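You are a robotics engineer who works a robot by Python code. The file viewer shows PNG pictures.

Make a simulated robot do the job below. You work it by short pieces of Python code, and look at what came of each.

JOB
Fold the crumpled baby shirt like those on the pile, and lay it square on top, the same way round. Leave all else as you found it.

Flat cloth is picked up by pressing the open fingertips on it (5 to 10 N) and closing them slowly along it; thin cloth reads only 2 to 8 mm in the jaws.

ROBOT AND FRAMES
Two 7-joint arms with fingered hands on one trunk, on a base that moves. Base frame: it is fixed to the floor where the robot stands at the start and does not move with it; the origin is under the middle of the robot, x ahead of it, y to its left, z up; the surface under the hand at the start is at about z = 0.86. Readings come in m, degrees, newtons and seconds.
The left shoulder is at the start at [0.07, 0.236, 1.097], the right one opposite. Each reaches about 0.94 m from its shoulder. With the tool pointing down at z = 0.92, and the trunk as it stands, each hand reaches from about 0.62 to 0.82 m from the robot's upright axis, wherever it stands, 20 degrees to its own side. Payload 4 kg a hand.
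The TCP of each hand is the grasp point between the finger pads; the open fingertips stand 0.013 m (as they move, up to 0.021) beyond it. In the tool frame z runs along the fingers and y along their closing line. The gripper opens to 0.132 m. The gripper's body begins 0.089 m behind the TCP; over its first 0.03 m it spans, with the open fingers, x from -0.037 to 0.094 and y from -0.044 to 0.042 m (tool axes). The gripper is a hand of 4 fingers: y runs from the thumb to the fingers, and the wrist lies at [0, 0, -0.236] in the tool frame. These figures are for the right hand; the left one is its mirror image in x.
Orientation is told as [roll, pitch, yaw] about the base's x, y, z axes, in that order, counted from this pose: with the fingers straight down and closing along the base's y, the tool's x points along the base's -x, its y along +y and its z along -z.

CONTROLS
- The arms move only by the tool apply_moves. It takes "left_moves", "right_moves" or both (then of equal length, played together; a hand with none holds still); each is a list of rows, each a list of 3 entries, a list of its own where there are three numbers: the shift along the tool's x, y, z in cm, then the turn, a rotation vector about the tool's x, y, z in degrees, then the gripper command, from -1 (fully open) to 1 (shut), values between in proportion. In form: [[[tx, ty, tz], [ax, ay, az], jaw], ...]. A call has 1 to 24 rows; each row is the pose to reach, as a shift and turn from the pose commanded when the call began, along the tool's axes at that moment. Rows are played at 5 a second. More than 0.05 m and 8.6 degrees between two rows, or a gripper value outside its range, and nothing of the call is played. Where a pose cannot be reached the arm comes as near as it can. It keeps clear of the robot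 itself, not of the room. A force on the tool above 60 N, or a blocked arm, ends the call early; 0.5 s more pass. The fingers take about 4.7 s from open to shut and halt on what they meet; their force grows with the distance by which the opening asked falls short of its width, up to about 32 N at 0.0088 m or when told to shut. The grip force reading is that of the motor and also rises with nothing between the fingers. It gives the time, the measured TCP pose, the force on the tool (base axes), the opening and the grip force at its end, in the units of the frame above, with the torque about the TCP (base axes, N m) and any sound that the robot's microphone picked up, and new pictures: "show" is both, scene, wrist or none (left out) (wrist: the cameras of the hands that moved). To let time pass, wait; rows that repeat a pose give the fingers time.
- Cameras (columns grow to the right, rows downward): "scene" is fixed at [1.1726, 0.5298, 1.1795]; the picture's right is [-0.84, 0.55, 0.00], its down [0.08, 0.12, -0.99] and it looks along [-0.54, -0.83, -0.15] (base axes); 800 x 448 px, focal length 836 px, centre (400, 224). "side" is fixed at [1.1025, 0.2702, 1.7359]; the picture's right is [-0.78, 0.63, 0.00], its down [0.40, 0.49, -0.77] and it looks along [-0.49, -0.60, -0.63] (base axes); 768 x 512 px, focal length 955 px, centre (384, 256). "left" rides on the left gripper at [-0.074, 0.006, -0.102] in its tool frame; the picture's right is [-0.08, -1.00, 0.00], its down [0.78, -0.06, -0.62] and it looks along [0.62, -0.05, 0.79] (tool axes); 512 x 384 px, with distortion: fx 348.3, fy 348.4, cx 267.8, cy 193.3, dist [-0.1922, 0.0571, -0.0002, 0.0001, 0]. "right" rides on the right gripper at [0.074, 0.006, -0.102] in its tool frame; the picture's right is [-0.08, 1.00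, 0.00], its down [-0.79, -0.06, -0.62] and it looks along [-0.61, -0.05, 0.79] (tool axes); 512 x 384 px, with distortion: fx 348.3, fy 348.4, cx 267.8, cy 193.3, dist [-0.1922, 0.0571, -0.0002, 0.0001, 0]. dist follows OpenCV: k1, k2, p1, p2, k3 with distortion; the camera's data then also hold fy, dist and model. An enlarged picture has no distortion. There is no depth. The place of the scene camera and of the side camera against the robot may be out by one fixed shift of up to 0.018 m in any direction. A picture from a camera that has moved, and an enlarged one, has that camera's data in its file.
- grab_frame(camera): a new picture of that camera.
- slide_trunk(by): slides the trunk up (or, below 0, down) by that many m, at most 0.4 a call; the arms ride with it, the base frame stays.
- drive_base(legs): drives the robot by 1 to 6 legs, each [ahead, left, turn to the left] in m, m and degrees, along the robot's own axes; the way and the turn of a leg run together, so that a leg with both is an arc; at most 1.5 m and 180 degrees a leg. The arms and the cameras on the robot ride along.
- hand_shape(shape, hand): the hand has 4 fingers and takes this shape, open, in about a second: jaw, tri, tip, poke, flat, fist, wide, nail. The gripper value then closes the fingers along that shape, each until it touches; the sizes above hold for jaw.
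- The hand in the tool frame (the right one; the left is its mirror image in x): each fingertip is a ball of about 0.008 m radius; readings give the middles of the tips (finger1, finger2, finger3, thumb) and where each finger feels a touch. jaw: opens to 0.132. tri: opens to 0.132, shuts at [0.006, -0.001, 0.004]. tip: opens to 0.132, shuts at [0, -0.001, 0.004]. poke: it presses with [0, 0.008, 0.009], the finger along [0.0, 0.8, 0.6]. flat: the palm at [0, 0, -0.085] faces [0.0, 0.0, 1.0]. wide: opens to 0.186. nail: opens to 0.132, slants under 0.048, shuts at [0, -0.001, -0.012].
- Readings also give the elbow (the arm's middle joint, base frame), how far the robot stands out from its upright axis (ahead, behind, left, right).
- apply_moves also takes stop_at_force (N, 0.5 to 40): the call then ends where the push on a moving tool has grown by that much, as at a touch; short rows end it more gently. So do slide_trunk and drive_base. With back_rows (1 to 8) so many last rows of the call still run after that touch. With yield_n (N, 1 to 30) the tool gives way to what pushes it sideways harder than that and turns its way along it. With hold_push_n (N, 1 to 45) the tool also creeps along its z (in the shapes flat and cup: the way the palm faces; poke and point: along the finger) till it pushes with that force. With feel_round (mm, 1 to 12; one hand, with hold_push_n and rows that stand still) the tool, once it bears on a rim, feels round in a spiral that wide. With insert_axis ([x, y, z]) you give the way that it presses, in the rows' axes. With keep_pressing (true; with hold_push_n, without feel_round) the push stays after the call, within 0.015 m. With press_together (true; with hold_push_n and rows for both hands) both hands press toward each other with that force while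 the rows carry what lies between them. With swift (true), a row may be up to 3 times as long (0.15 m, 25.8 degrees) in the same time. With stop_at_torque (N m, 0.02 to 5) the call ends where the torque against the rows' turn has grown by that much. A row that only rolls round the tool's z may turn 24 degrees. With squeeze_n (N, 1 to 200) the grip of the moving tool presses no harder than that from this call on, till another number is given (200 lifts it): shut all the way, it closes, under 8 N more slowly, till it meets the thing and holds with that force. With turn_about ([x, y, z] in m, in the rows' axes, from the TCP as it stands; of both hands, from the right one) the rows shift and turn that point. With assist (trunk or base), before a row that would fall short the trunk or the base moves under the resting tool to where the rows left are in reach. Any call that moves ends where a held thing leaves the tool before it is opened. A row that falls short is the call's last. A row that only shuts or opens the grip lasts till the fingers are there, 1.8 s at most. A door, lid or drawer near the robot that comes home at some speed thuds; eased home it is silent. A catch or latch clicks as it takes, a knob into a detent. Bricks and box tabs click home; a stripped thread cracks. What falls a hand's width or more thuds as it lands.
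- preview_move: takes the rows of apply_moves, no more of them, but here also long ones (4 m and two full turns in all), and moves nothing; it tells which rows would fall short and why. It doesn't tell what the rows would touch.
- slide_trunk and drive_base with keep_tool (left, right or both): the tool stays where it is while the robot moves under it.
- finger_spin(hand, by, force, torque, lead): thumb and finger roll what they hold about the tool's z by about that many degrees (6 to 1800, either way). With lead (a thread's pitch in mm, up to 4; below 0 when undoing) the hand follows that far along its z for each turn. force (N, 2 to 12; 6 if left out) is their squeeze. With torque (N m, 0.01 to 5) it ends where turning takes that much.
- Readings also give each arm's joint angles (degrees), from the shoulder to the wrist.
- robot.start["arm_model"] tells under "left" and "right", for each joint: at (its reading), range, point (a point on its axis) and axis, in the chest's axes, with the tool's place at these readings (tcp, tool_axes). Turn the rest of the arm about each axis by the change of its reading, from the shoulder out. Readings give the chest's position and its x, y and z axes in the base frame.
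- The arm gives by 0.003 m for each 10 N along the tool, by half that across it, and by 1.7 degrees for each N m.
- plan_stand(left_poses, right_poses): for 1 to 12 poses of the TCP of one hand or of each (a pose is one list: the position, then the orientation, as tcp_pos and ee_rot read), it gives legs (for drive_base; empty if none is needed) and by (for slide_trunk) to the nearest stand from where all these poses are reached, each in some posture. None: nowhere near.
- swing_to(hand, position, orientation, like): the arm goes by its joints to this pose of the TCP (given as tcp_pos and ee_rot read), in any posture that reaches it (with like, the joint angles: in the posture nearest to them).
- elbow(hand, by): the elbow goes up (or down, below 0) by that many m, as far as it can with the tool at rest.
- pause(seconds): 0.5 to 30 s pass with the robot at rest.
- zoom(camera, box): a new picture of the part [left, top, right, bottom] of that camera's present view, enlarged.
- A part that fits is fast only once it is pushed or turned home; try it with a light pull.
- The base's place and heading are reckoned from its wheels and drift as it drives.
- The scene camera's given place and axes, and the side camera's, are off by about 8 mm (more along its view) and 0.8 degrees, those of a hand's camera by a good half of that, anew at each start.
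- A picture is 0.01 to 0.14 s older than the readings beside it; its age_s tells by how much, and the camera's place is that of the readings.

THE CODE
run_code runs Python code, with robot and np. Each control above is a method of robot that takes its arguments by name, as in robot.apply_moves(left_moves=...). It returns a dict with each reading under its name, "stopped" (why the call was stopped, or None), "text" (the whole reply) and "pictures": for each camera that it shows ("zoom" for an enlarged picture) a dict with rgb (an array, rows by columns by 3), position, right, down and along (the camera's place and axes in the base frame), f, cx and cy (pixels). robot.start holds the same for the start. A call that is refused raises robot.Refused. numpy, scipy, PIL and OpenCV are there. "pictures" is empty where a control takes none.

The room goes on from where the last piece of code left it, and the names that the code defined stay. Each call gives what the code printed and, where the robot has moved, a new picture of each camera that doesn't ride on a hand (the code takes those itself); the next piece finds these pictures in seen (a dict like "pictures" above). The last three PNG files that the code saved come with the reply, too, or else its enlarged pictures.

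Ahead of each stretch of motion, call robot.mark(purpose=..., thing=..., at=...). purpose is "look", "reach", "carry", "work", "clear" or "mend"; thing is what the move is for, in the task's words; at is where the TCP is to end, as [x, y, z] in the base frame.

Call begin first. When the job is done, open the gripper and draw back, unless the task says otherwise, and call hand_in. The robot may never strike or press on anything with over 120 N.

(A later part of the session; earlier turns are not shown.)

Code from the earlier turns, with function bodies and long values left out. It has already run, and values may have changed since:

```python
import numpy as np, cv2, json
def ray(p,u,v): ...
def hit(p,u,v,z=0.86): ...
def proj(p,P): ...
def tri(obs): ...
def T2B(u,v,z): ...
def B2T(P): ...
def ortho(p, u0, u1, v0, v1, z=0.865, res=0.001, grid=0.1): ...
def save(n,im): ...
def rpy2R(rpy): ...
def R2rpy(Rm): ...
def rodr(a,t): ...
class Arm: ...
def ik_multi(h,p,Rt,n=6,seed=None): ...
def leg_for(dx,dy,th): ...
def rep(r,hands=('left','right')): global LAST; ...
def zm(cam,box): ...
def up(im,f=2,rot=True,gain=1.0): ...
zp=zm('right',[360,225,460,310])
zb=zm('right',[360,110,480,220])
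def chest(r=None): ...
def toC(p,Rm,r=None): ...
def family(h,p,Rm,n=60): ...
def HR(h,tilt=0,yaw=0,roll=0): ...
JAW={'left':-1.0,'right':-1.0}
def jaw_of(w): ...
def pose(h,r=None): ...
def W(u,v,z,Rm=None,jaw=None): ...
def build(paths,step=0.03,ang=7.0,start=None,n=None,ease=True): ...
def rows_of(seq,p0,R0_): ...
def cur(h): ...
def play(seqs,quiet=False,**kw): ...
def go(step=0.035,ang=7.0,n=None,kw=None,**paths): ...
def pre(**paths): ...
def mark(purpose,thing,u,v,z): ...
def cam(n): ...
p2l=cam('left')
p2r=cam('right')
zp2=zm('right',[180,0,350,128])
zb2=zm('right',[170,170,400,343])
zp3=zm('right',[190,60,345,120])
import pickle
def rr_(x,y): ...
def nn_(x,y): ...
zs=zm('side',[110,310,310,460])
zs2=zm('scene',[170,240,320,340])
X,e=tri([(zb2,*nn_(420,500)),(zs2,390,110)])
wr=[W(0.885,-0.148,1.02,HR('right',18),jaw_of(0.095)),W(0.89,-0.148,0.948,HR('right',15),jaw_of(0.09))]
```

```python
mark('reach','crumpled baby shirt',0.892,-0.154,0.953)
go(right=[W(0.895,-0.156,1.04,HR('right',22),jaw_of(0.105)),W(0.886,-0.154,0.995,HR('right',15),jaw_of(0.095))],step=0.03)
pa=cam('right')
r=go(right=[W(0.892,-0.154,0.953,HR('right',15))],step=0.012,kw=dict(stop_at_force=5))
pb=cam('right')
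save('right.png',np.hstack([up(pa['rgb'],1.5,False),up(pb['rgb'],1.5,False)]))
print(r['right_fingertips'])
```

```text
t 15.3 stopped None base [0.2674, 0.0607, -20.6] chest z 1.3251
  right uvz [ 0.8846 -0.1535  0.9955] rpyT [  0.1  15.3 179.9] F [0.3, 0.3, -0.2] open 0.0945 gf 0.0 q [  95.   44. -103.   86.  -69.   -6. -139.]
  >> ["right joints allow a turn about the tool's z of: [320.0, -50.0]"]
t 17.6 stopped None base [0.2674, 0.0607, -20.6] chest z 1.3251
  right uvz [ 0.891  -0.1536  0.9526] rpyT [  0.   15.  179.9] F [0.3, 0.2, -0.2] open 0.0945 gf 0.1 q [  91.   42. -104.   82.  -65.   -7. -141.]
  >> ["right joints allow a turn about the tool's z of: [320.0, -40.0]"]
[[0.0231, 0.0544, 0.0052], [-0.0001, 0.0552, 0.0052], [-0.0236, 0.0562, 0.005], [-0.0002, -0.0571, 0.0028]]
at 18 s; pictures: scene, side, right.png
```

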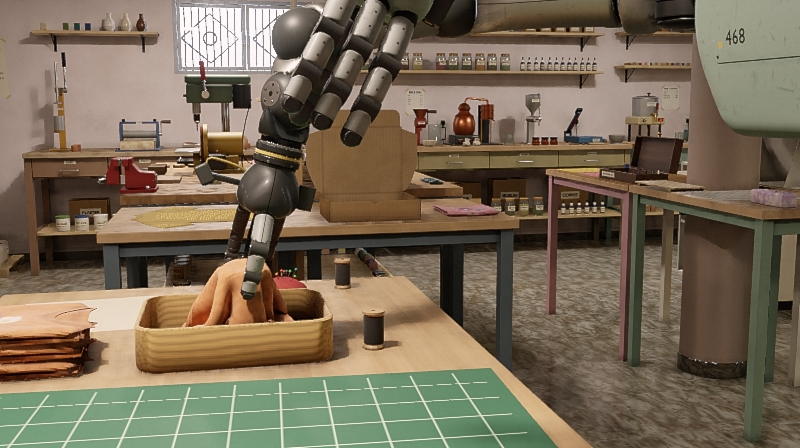

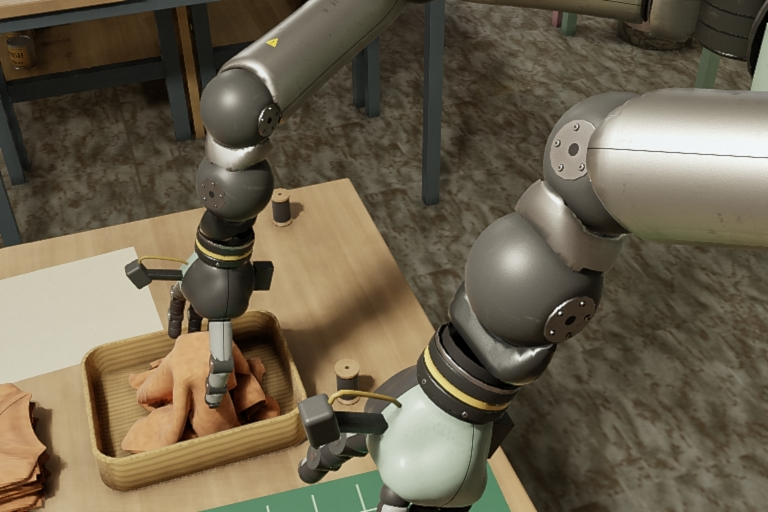

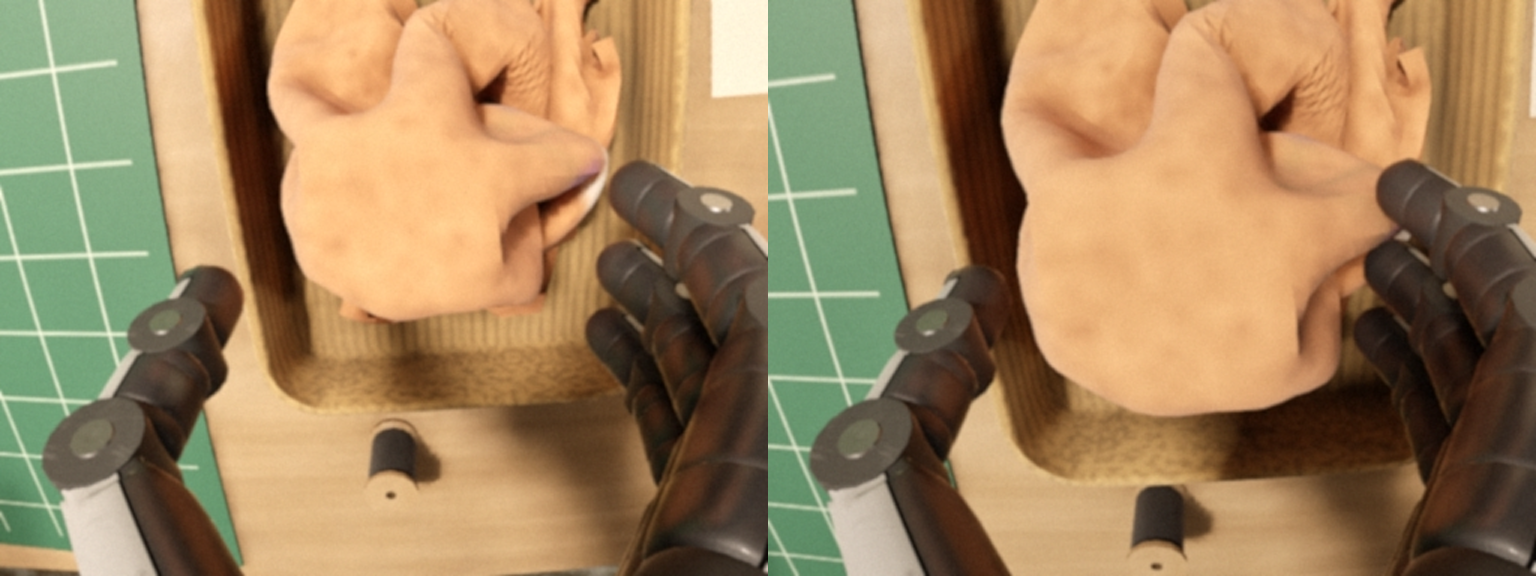

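```python
def grip(hands,jaw=1.0,n=2,**kw):
    args={h+'_moves':[[[0,0,0],[0,0,0],float(jaw)]]*n for h in hands}
    r=robot.apply_moves(**args,**kw)
    for h in hands: JAW[h]=float(jaw)
    rep(r,hands)
    extra=[l for l in r['text'].split('\n') if ('touch' in l or 'feel' in l) or not l.startswith(('t:','left','right','trunk travel','robot x','stands out','chest '))]
    if extra: print('  >>',extra)
    return r
mark('work','crumpled baby shirt',0.892,-0.154,0.946)
r=go(right=[W(0.893,-0.154,0.944,None,jaw_of(0.055))],n=6,kw=dict(squeeze_n=15))
r=grip(['right'],1.0,n=2)
print(r['text'])
pb=cam('right');save('right.png',up(pb['rgb'],2,False))
```

```text
t 19.9 stopped None base [0.2674, 0.0607, -20.6] chest z 1.3251
  right uvz [ 0.8939 -0.1537  0.9439] rpyT [  0.   15.  179.9] F [0.2, 0.3, 0.0] open 0.0402 gf 2.7 q [  90.   42. -105.   80.  -64.   -7. -142.]
  >> ["right joints allow a turn about the tool's z of: [320.0, -40.0]"]
t 21.1 stopped None base [0.2674, 0.0607, -20.6] chest z 1.3251
  right uvz [ 0.8938 -0.1539  0.9439] rpyT [  0.   15.  179.9] F [0.2, 0.1, 0.0] open 0.0192 gf 15.3 q [  90.   42. -105.   80.  -64.   -7. -142.]
t: 21.1
left_tcp_pos: [0.8928, -0.0346, 1.1695]
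left_ee_rot: [-0.3, -29.7, -19.9]
left_contact_force: [0.4, -0.3, 0.5]
left_mean force: [0.4, -0.41, 0.41]
left_wrist_torque: [0.07, 0.1, 0.01]
left_opening: 0.132
left_grasp_force: 0.0
left_shape: jaw
left_fingertips: [[-0.0228, 0.0743, 0.0052], [-0.0004, 0.0738, 0.0046], [0.0224, 0.0735, 0.0047], [-0.0006, -0.0755, 0.0045]]
left_joint angles: [134.1, 25.3, -126.3, 110.8, -57.6, 1.9, -97.5]
left_elbow: [0.6938, 0.2849, 1.5379]
right_tcp_pos: [0.7873, -0.4503, 0.9439]
right_ee_rot: [0.0, 15.0, 159.9]
right_contact_force: [0.2, 0.1, 0.0]
right_mean force: [0.12, 0.16, -0.03]
right_wrist_torque: [-0.02, 0.04, 0.0]
right_opening: 0.0192
right_grasp_force: 15.3
right_shape: jaw
right_fingertips: [[0.023, 0.0122, 0.0024], [-0.0002, 0.015, 0.0031], [-0.0232, 0.0142, 0.0028], [-0.0001, -0.0087, -0.001]]
right_joint angles: [90.3, 42.0, -104.6, 80.5, -63.9, -6.9, -142.1]
right_elbow: [0.44, -0.481, 1.3188]
right joints allow a turn about the tool's z of: [320.0, -40.0]
trunk travel left (down, up): [-0.806, 0.134]
robot x, y, heading: [0.2674, 0.0607, -20.6]
stands out: [0.73, 0.29, 0.44, 0.52]
chest position: [0.2755, 0.0556, 1.3251]
chest axes: [[0.9359, -0.3521, -0.004], [0.3521, 0.9359, 0.0006], [0.0035, -0.002, 1.0]]
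at 22 s; pictures: scene, side, right.png
```

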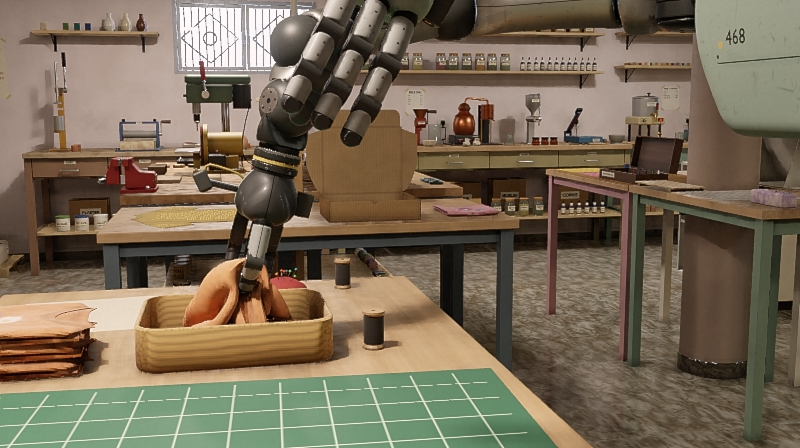

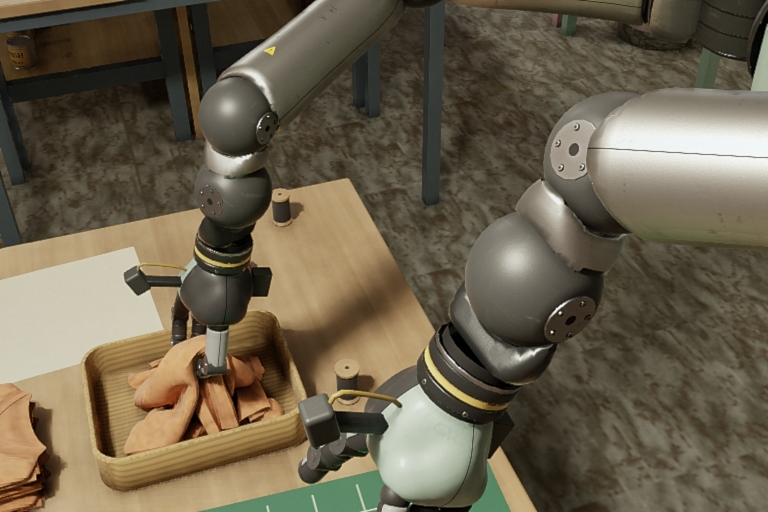

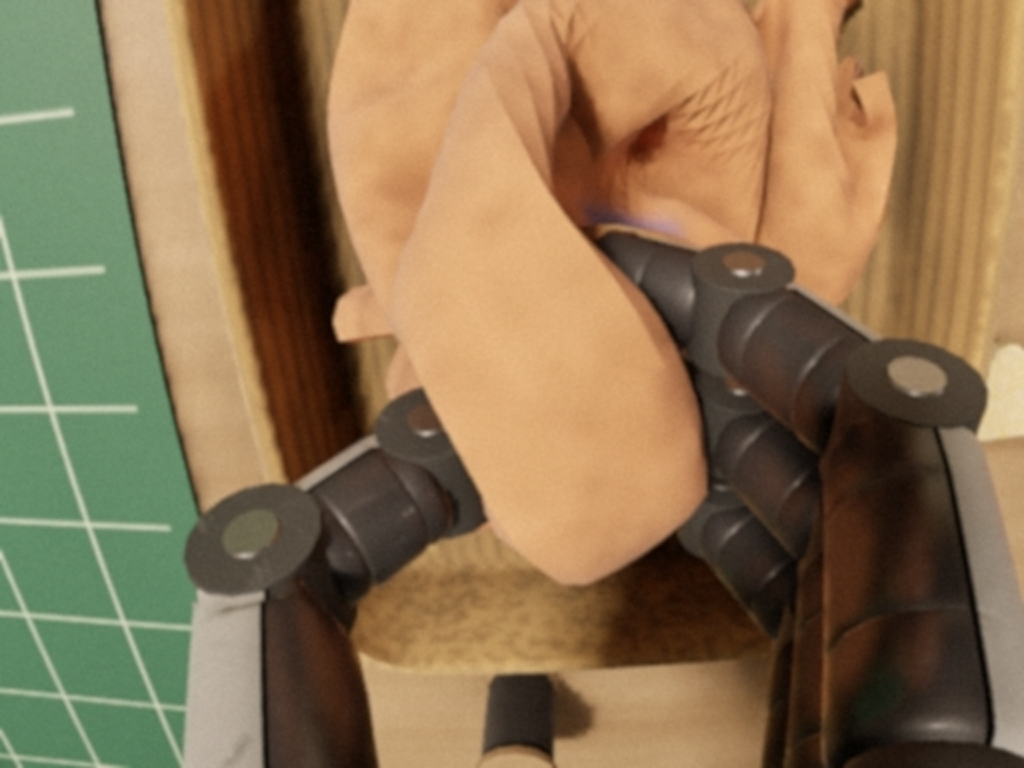

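```python
mark('carry','crumpled baby shirt',0.89,-0.14,1.19)
r=go(right=[W(0.893,-0.154,1.10,HR('right',18)),W(0.885,-0.14,1.19,HR('right',22))],step=0.025)
pb=cam('right');save('right.png',up(pb['rgb'],2,False))
zs3=zm('scene',[120,90,400,390]);save('z1.png',zs3['rgb'])
zs4=zm('side',[50,130,350,450]);save('z2.png',zs4['rgb'])
```

```text
t 24.6 stopped None base [0.2674, 0.0607, -20.6] chest z 1.3262
  right uvz [ 0.8857 -0.141   1.1909] rpyT [   0.1   21.6 -179.9] F [0.1, 0.2, -0.6] open 0.0063 gf 14.7 q [ 126.   42. -118.   93.  -72.   10. -131.]
  >> ["right joints allow a turn about the tool's z of: [300.0, -50.0]"]
at 25 s; pictures: scene, side, right.png, z1.png, z2.png
```

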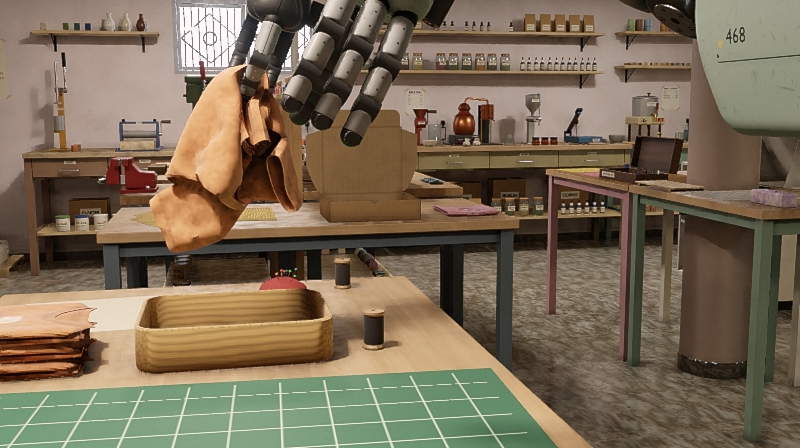

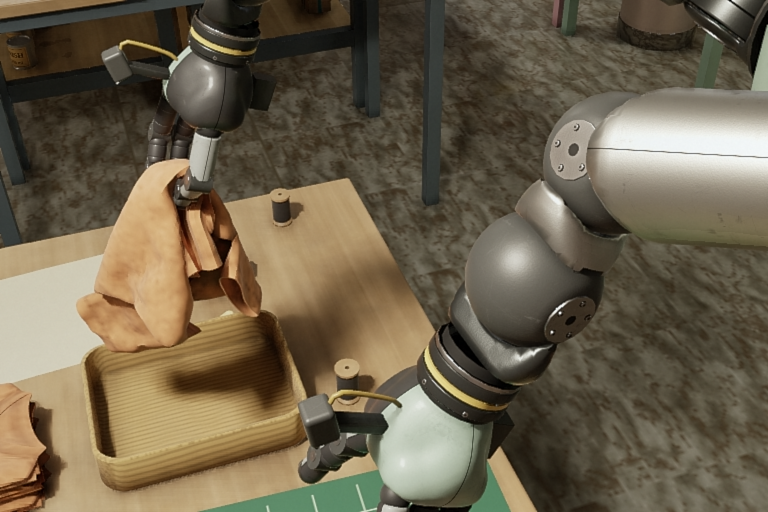

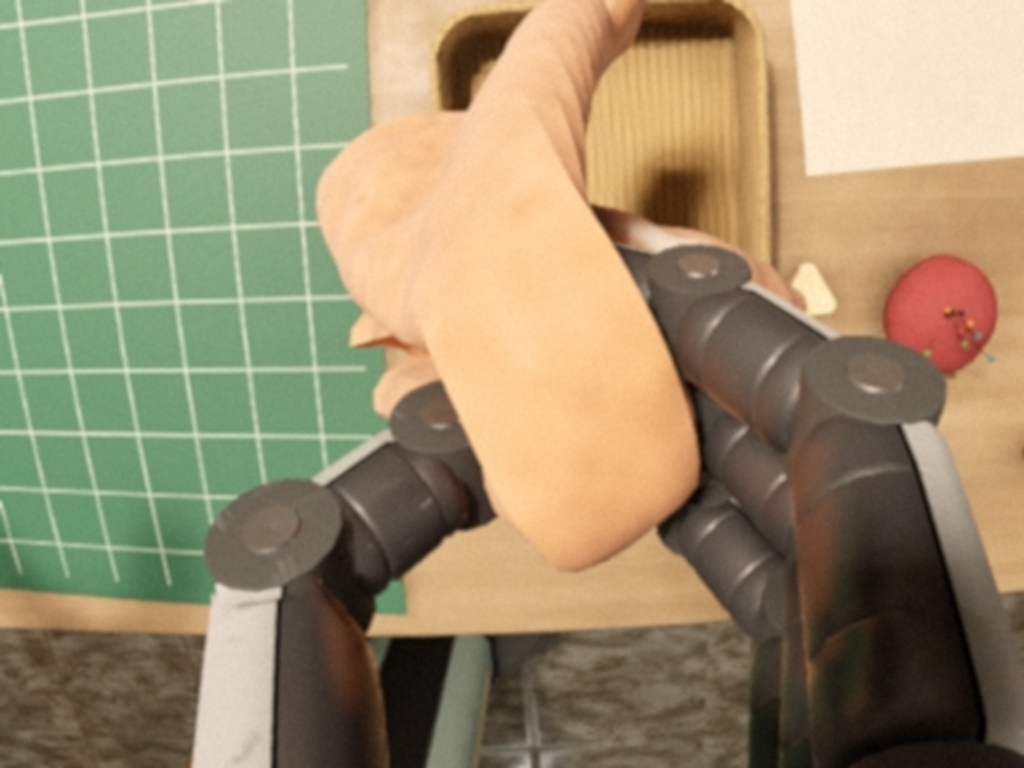

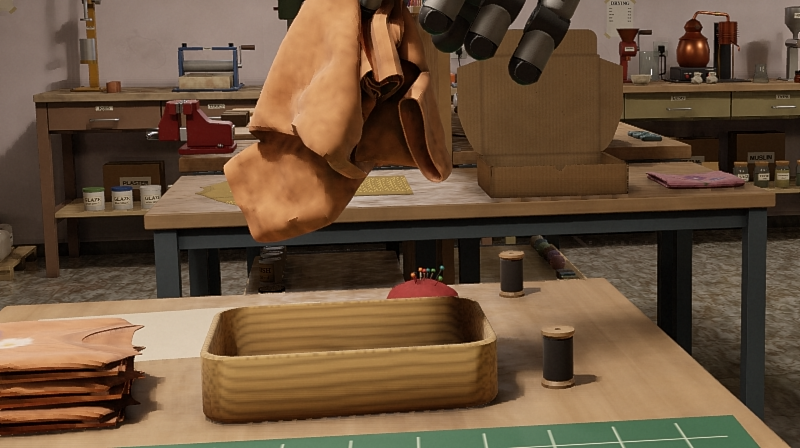

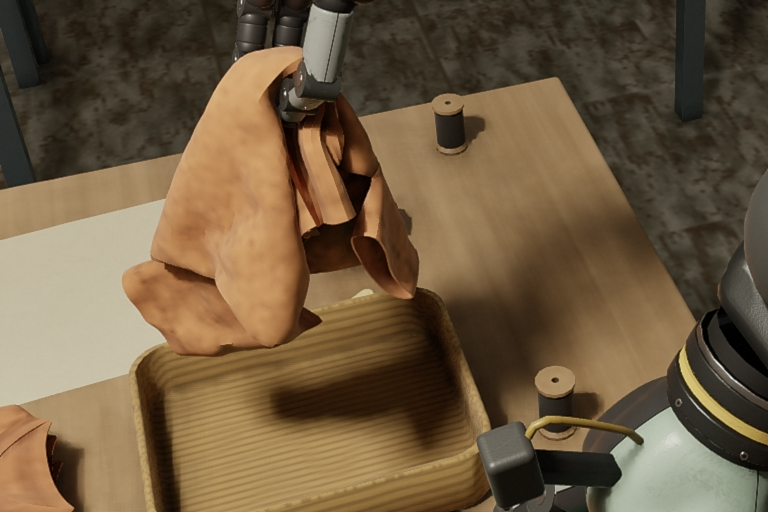

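```python
a=zm('scene',[140,55,320,260]);save('z1.png',up(a['rgb'][:,150:650],2,False,1.2))
b=zm('side',[65,150,275,360]);save('z2.png',up(b['rgb'][:,100:668],2,False,1.2))
```

```text
at 25 s; pictures: z1.png, z2.png
```

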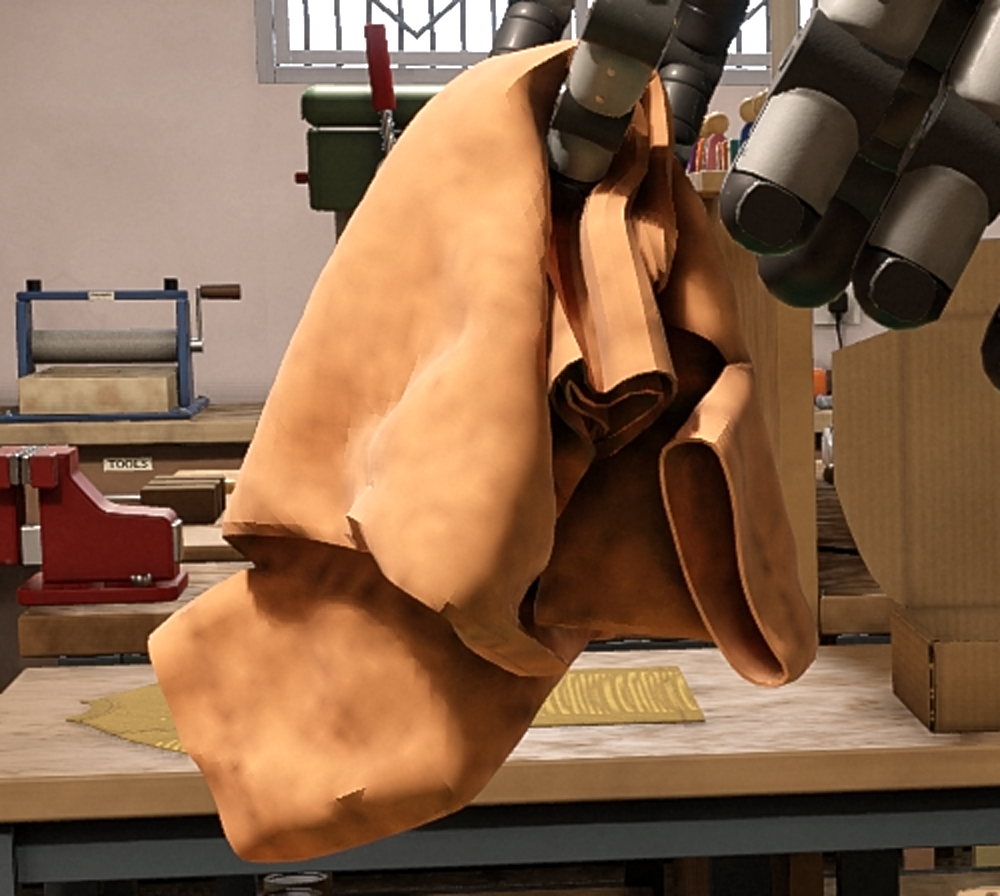

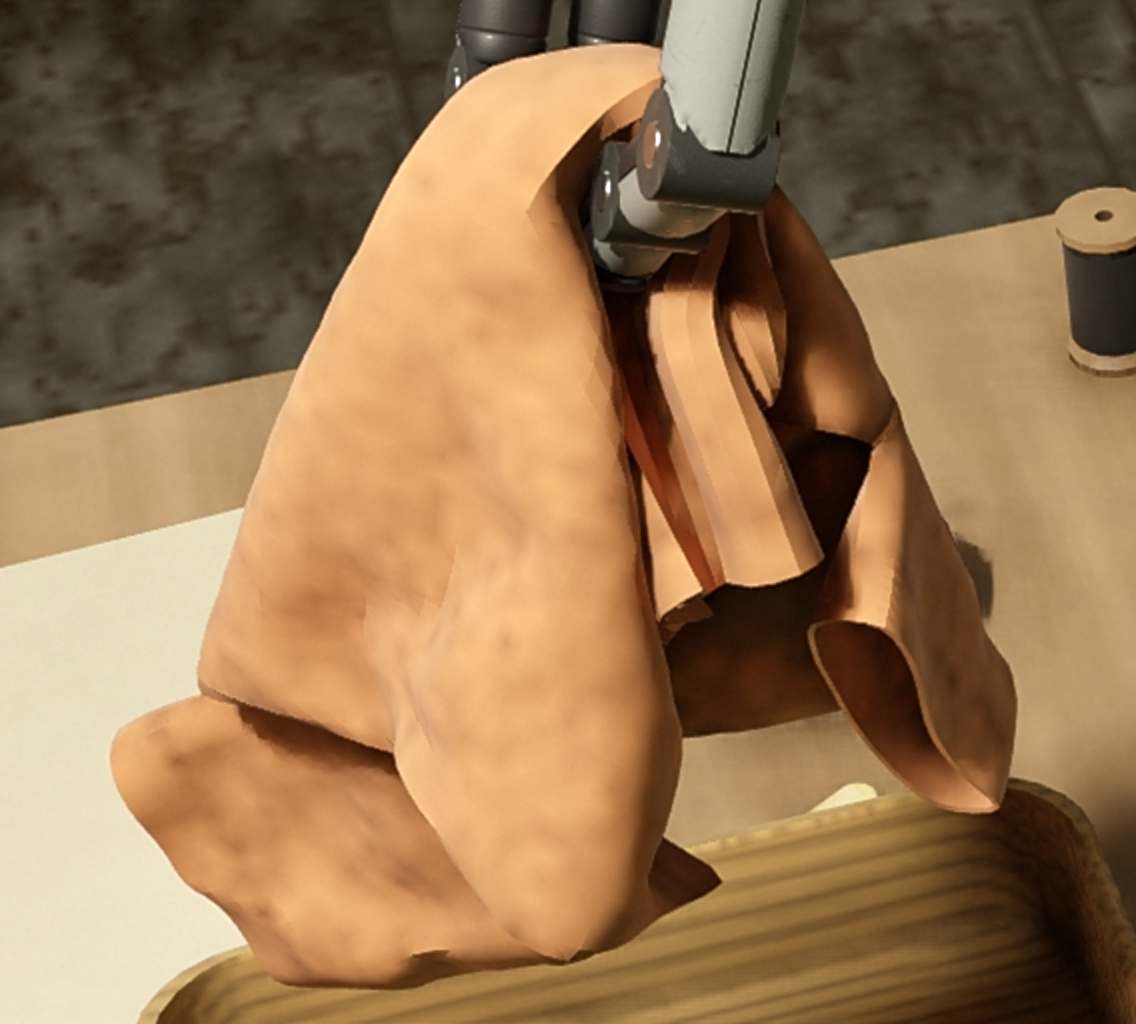

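```python
wr=[W(0.80,0.03,1.16,HR('right',15,-45,5)),W(0.745,0.19,1.09,HR('right',8,-90,10))]
wl=[W(0.83,0.42,1.17,HR('left',30,0,-15)),W(0.82,0.47,1.15,HR('left',32,0,-28))]
wr2=[W(0.77,0.20,1.02,HR('right',12,-90,10)),W(0.86,0.21,0.95,HR('right',22,-90,10)),W(0.94,0.21,0.915,HR('right',30,-90,10))]
pre(right=wr+wr2,left=wl+[wl[-1]]*3)
```

```text
preview: every row is in reach
left fingertips at the last pose, as now bent (base frame): [[0.975, 0.218, 1.122], [0.955, 0.219, 1.111], [0.935, 0.221, 1.101], [0.909, 0.095, 1.182]]
right fingertips at the last pose, as now bent (base frame): [[0.946, -0.143, 0.908], [0.949, -0.118, 0.904], [0.96, -0.099, 0.912], [0.962, -0.126, 0.919]]
at 25 s; pictures: scene, side
```

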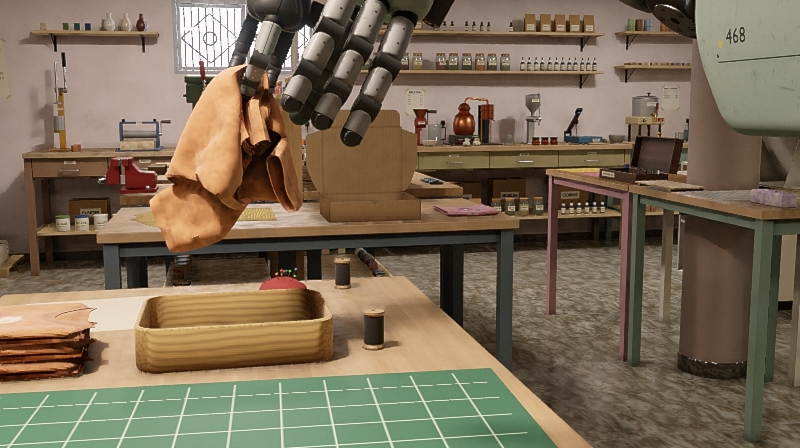

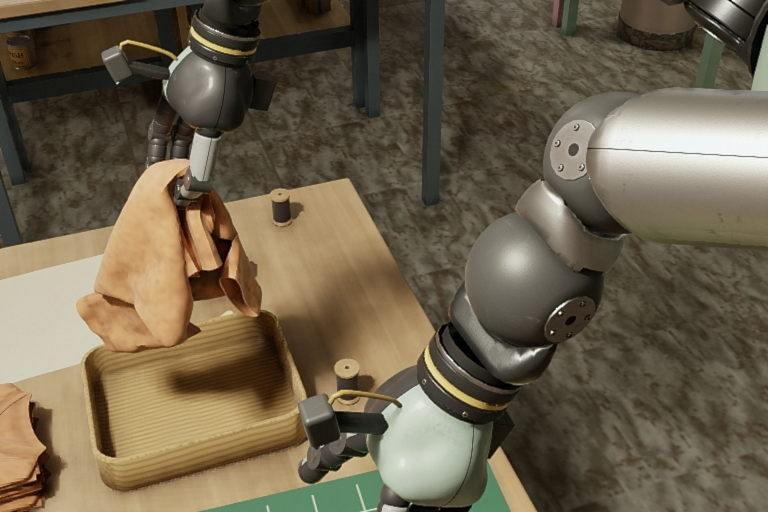

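```python
mark('carry','crumpled baby shirt',0.745,0.19,1.09)
r=go(right=wr,left=wl,step=0.03,ang=6)
pl=cam('left');pr=cam('right');save('left.png',up(pl['rgb'],2,False));save('right.png',up(pr['rgb'],2,False))
```

```text
t 30.4 stopped None base [0.2674, 0.0607, -20.6] chest z 1.3261
  right uvz [0.7449 0.1915 1.0899] rpyT [ -8.1 -10.2  90. ] F [0.1, 0.3, -0.3] open 0.0051 gf 15.1 q [ 110.   13. -101.  102.  -69.    9.    1.]
  left uvz [0.8193 0.4701 1.1504] rpyT [-32.  -28.   16.4] F [0.2, -0.4, 0.9] open 0.132 gf 0.1 q [ 128.   79. -122.  115.  -50.    8. -131.]
  >> ["left joints allow a turn about the tool's z of: [40.0, -300.0]", "right joints allow a turn about the tool's z of: [170.0, -190.0]"]
at 31 s; pictures: scene, side, left.png, right.png
```

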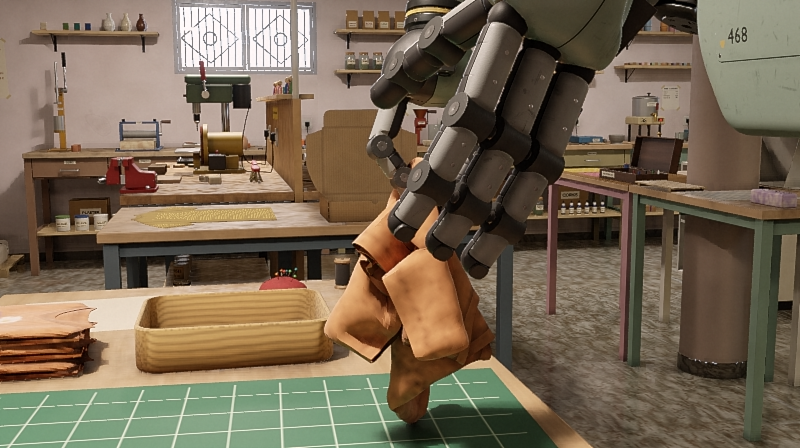

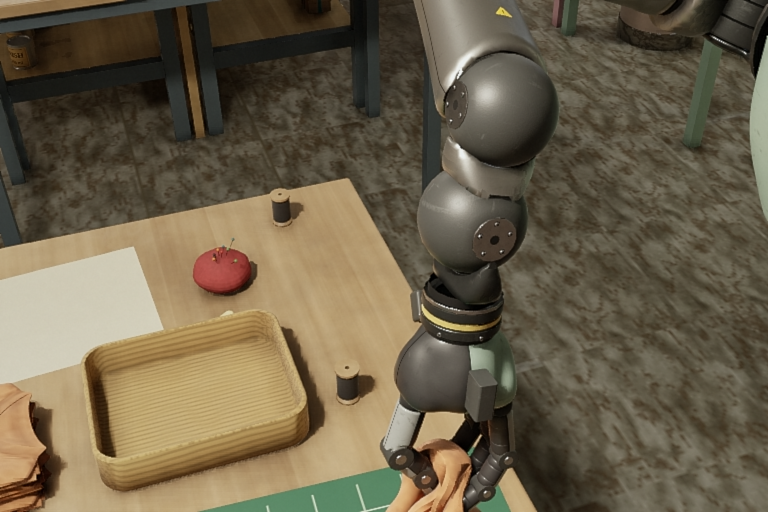

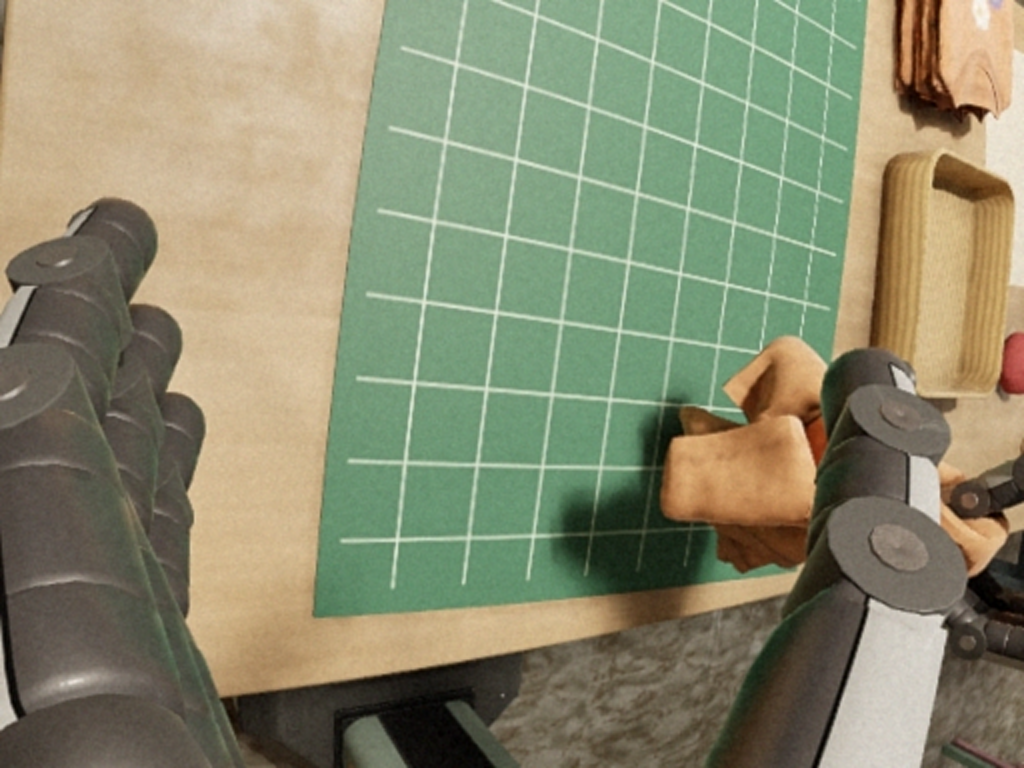

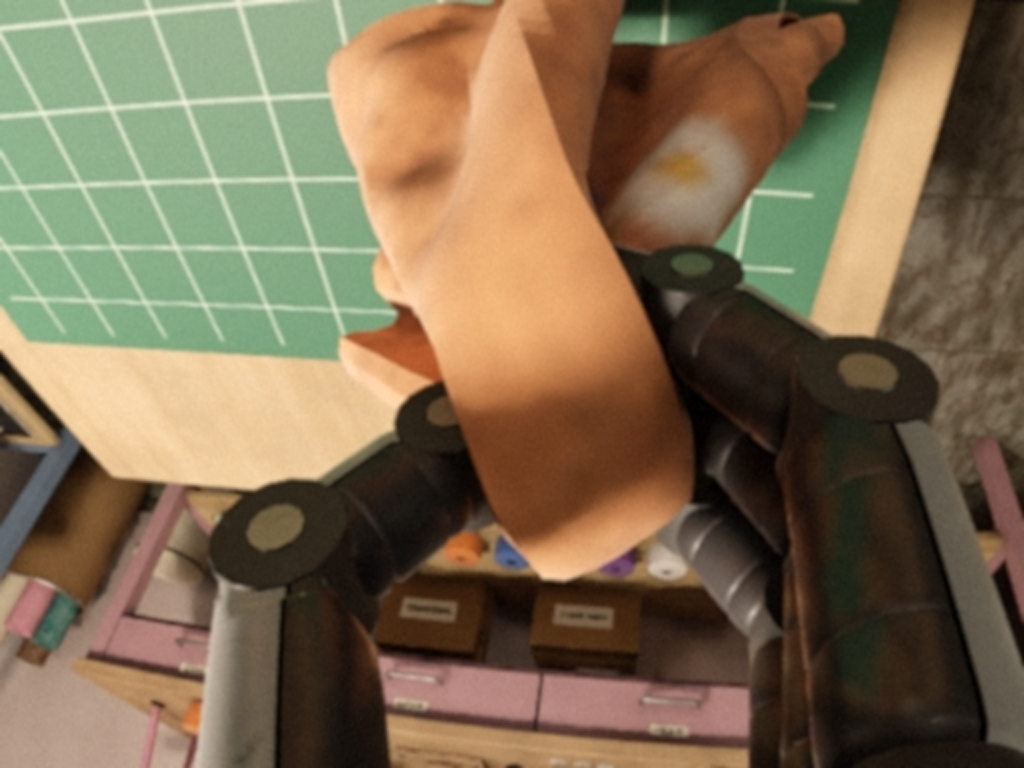

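```python
mark('carry','crumpled baby shirt',0.94,0.21,0.935)
wr2=[W(0.775,0.20,1.03,HR('right',14,-90,10)),W(0.86,0.21,0.975,HR('right',24,-90,10)),W(0.94,0.21,0.935,HR('right',32,-90,10))]
r=go(right=wr2,step=0.025,ang=6)
pl=cam('left');pr=cam('right');save('left.png',up(pl['rgb'],2,False));save('right.png',up(pr['rgb'],2,False))
```

```text
t 33.9 stopped None base [0.2674, 0.0607, -20.6] chest z 1.3269
  right uvz [0.9406 0.2092 0.9358] rpyT [-32.1 -10.   89.9] F [-0.2, 0.3, -0.5] open 0.0048 gf 14.7 q [  92.   -0. -118.   68.  -44.  -16.  -18.]
  >> ["right joints allow a turn about the tool's z of: [330.0, -170.0]"]
at 34 s; pictures: scene, side, left.png, right.png
```

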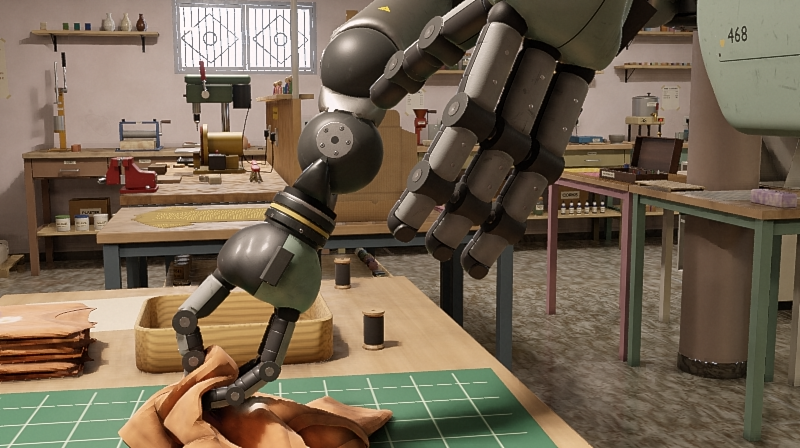

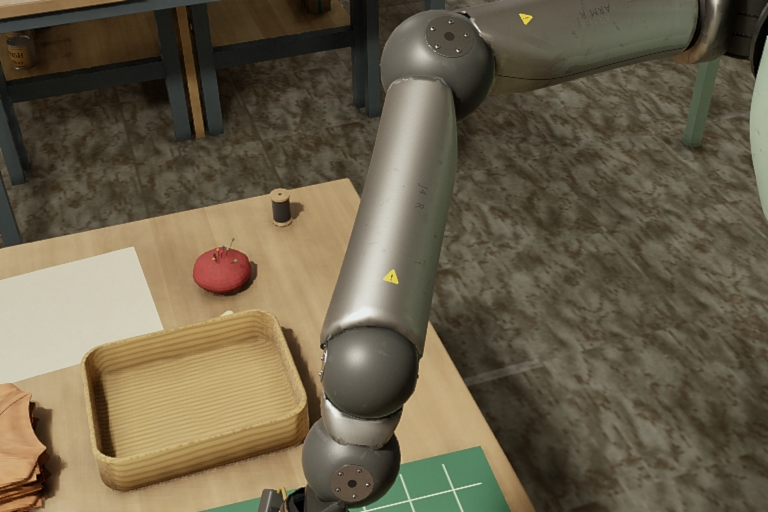

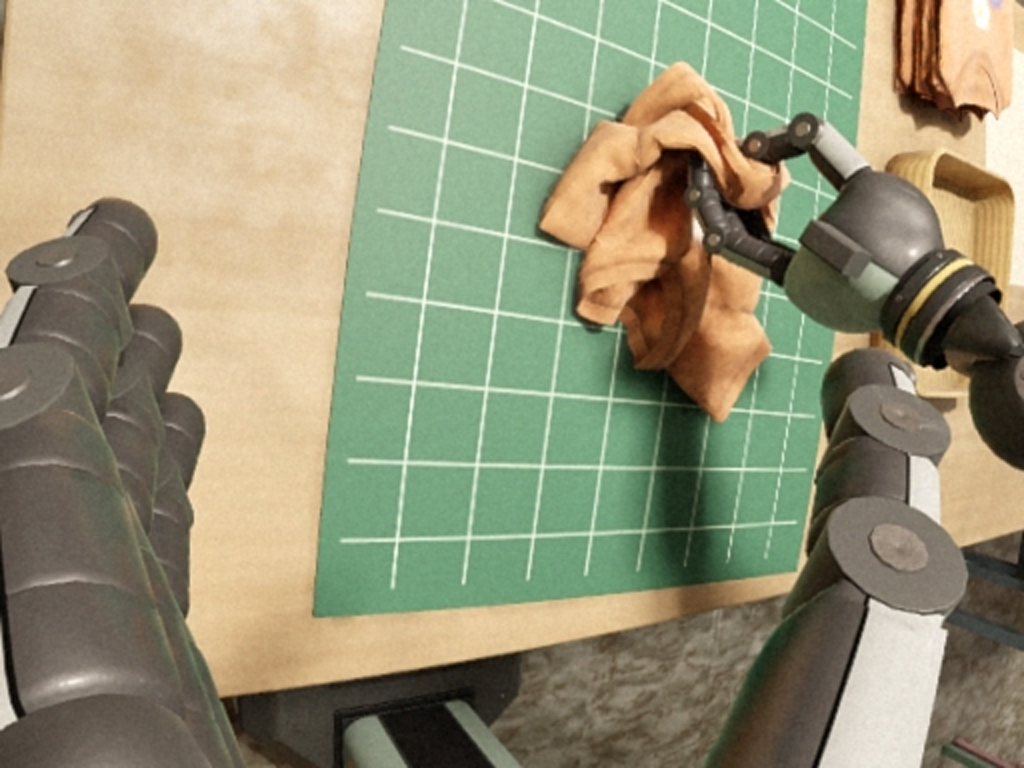

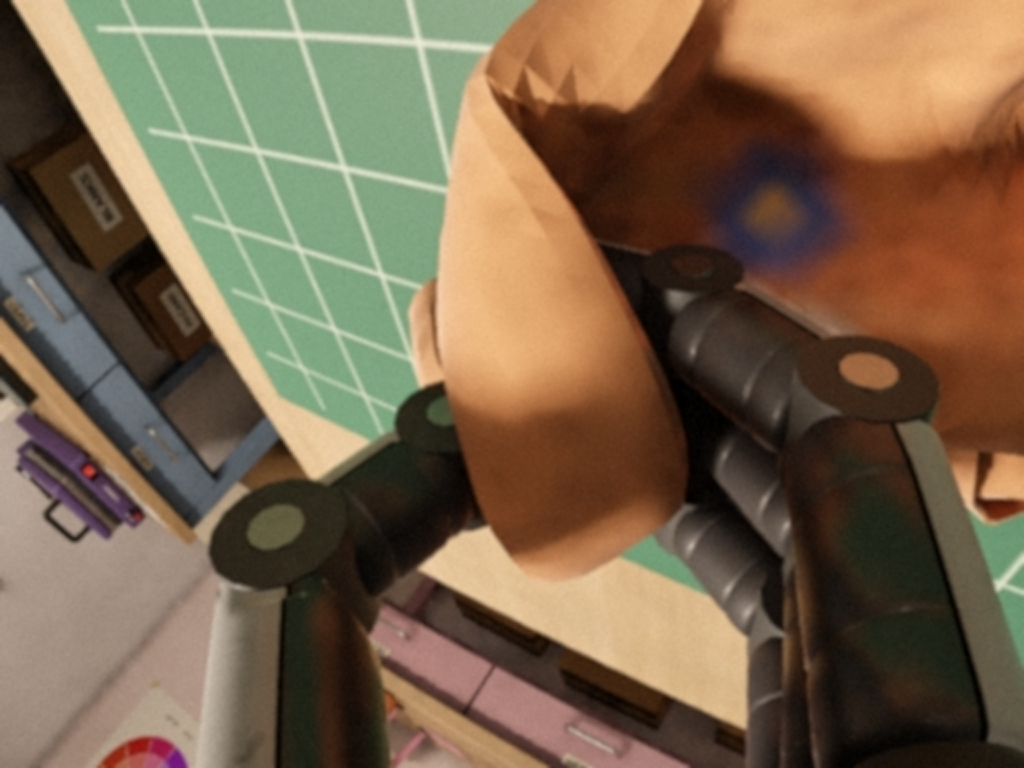

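```python
mark('clear','crumpled baby shirt',0.85,0.10,1.12)
r=grip(['right'],jaw_of(0.085),n=1)
r=go(right=[W(0.92,0.20,1.0,HR('right',30,-85,10),-1),W(0.85,0.10,1.12,HR('right',36,0,8),-1)],step=0.035,ang=7.5)
pl=cam('left');pr=cam('right');save('left.png',up(pl['rgb'],2,False));save('right.png',up(pr['rgb'],2,False))
```

```text
t 36.0 stopped None base [0.2674, 0.0607, -20.6] chest z 1.3269
  right uvz [0.9405 0.2091 0.9358] rpyT [-32.2 -10.   89.9] F [0.0, 0.2, -0.3] open 0.0822 gf 0.0 q [  92.    0. -118.   68.  -44.  -16.  -18.]
t 39.7 stopped None base [0.2674, 0.0607, -20.6] chest z 1.3263
  right uvz [0.8501 0.1003 1.1203] rpyT [ -9.6  35.3 174.6] F [-0.1, 0.2, -0.1] open 0.132 gf 0.0 q [ 127.   17. -126.  112.  -49.  -12.  -86.]
  >> ["right joints allow a turn about the tool's z of: [270.0, -90.0]"]
at 40 s; pictures: scene, side, left.png, right.png
```

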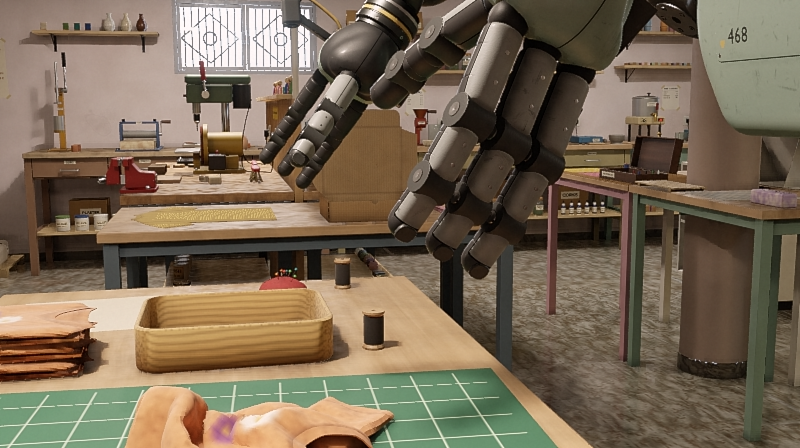

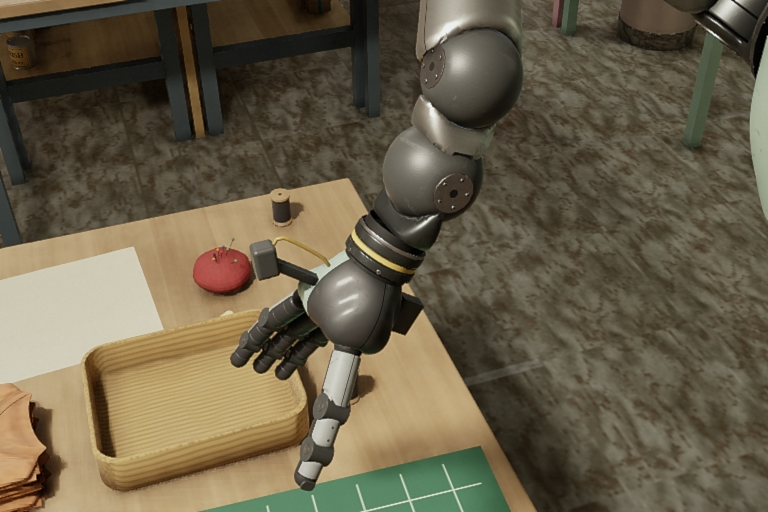

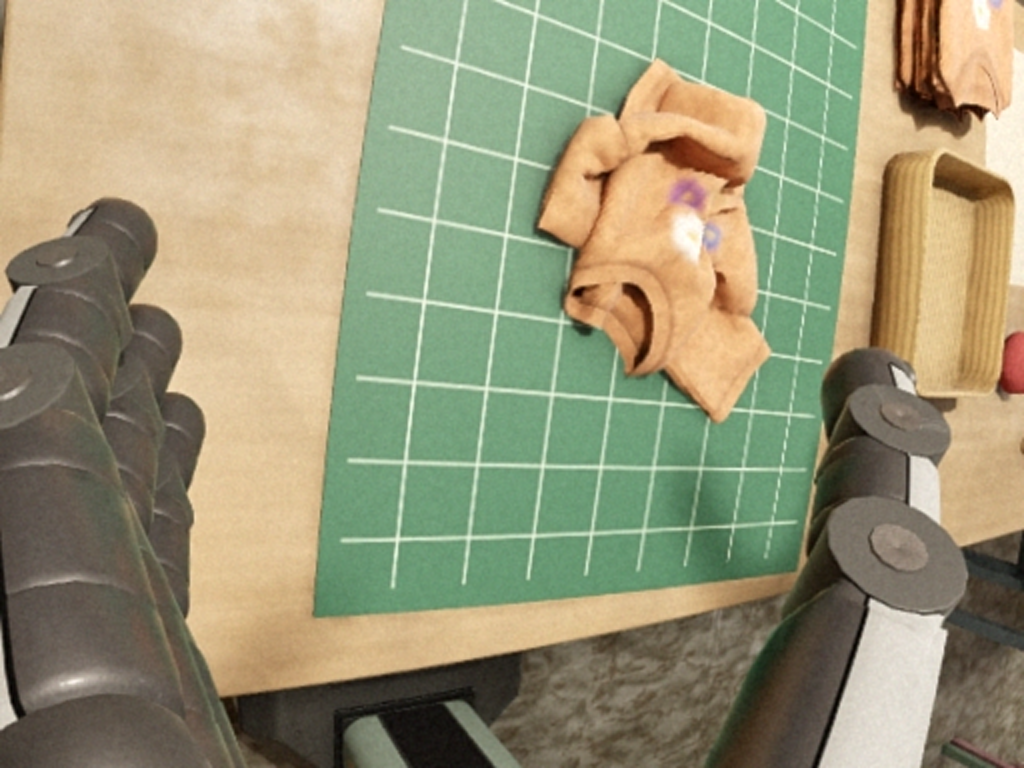

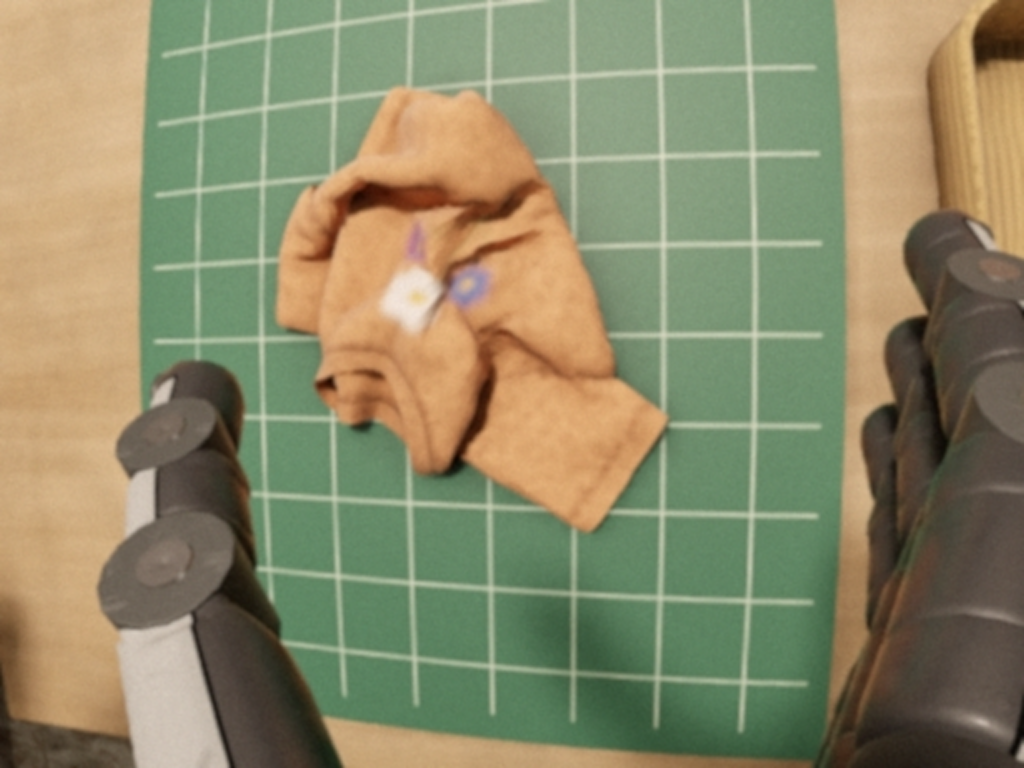

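```python
zl=zm('left',[240,20,420,220]);save('z1.png',up(zl['rgb'],2.5,False))
zr=zm('right',[120,35,350,275]);save('z2.png',up(zr['rgb'],2.5,False))
save('o1.png',np.hstack([ortho(zl,0.68,1.08,-0.02,0.38,z=0.87,res=0.0005,grid=0.05),ortho(zr,0.68,1.08,-0.02,0.38,z=0.87,res=0.0005,grid=0.05)]))
```

```text
at 40 s; pictures: z1.png, z2.png, o1.png
```

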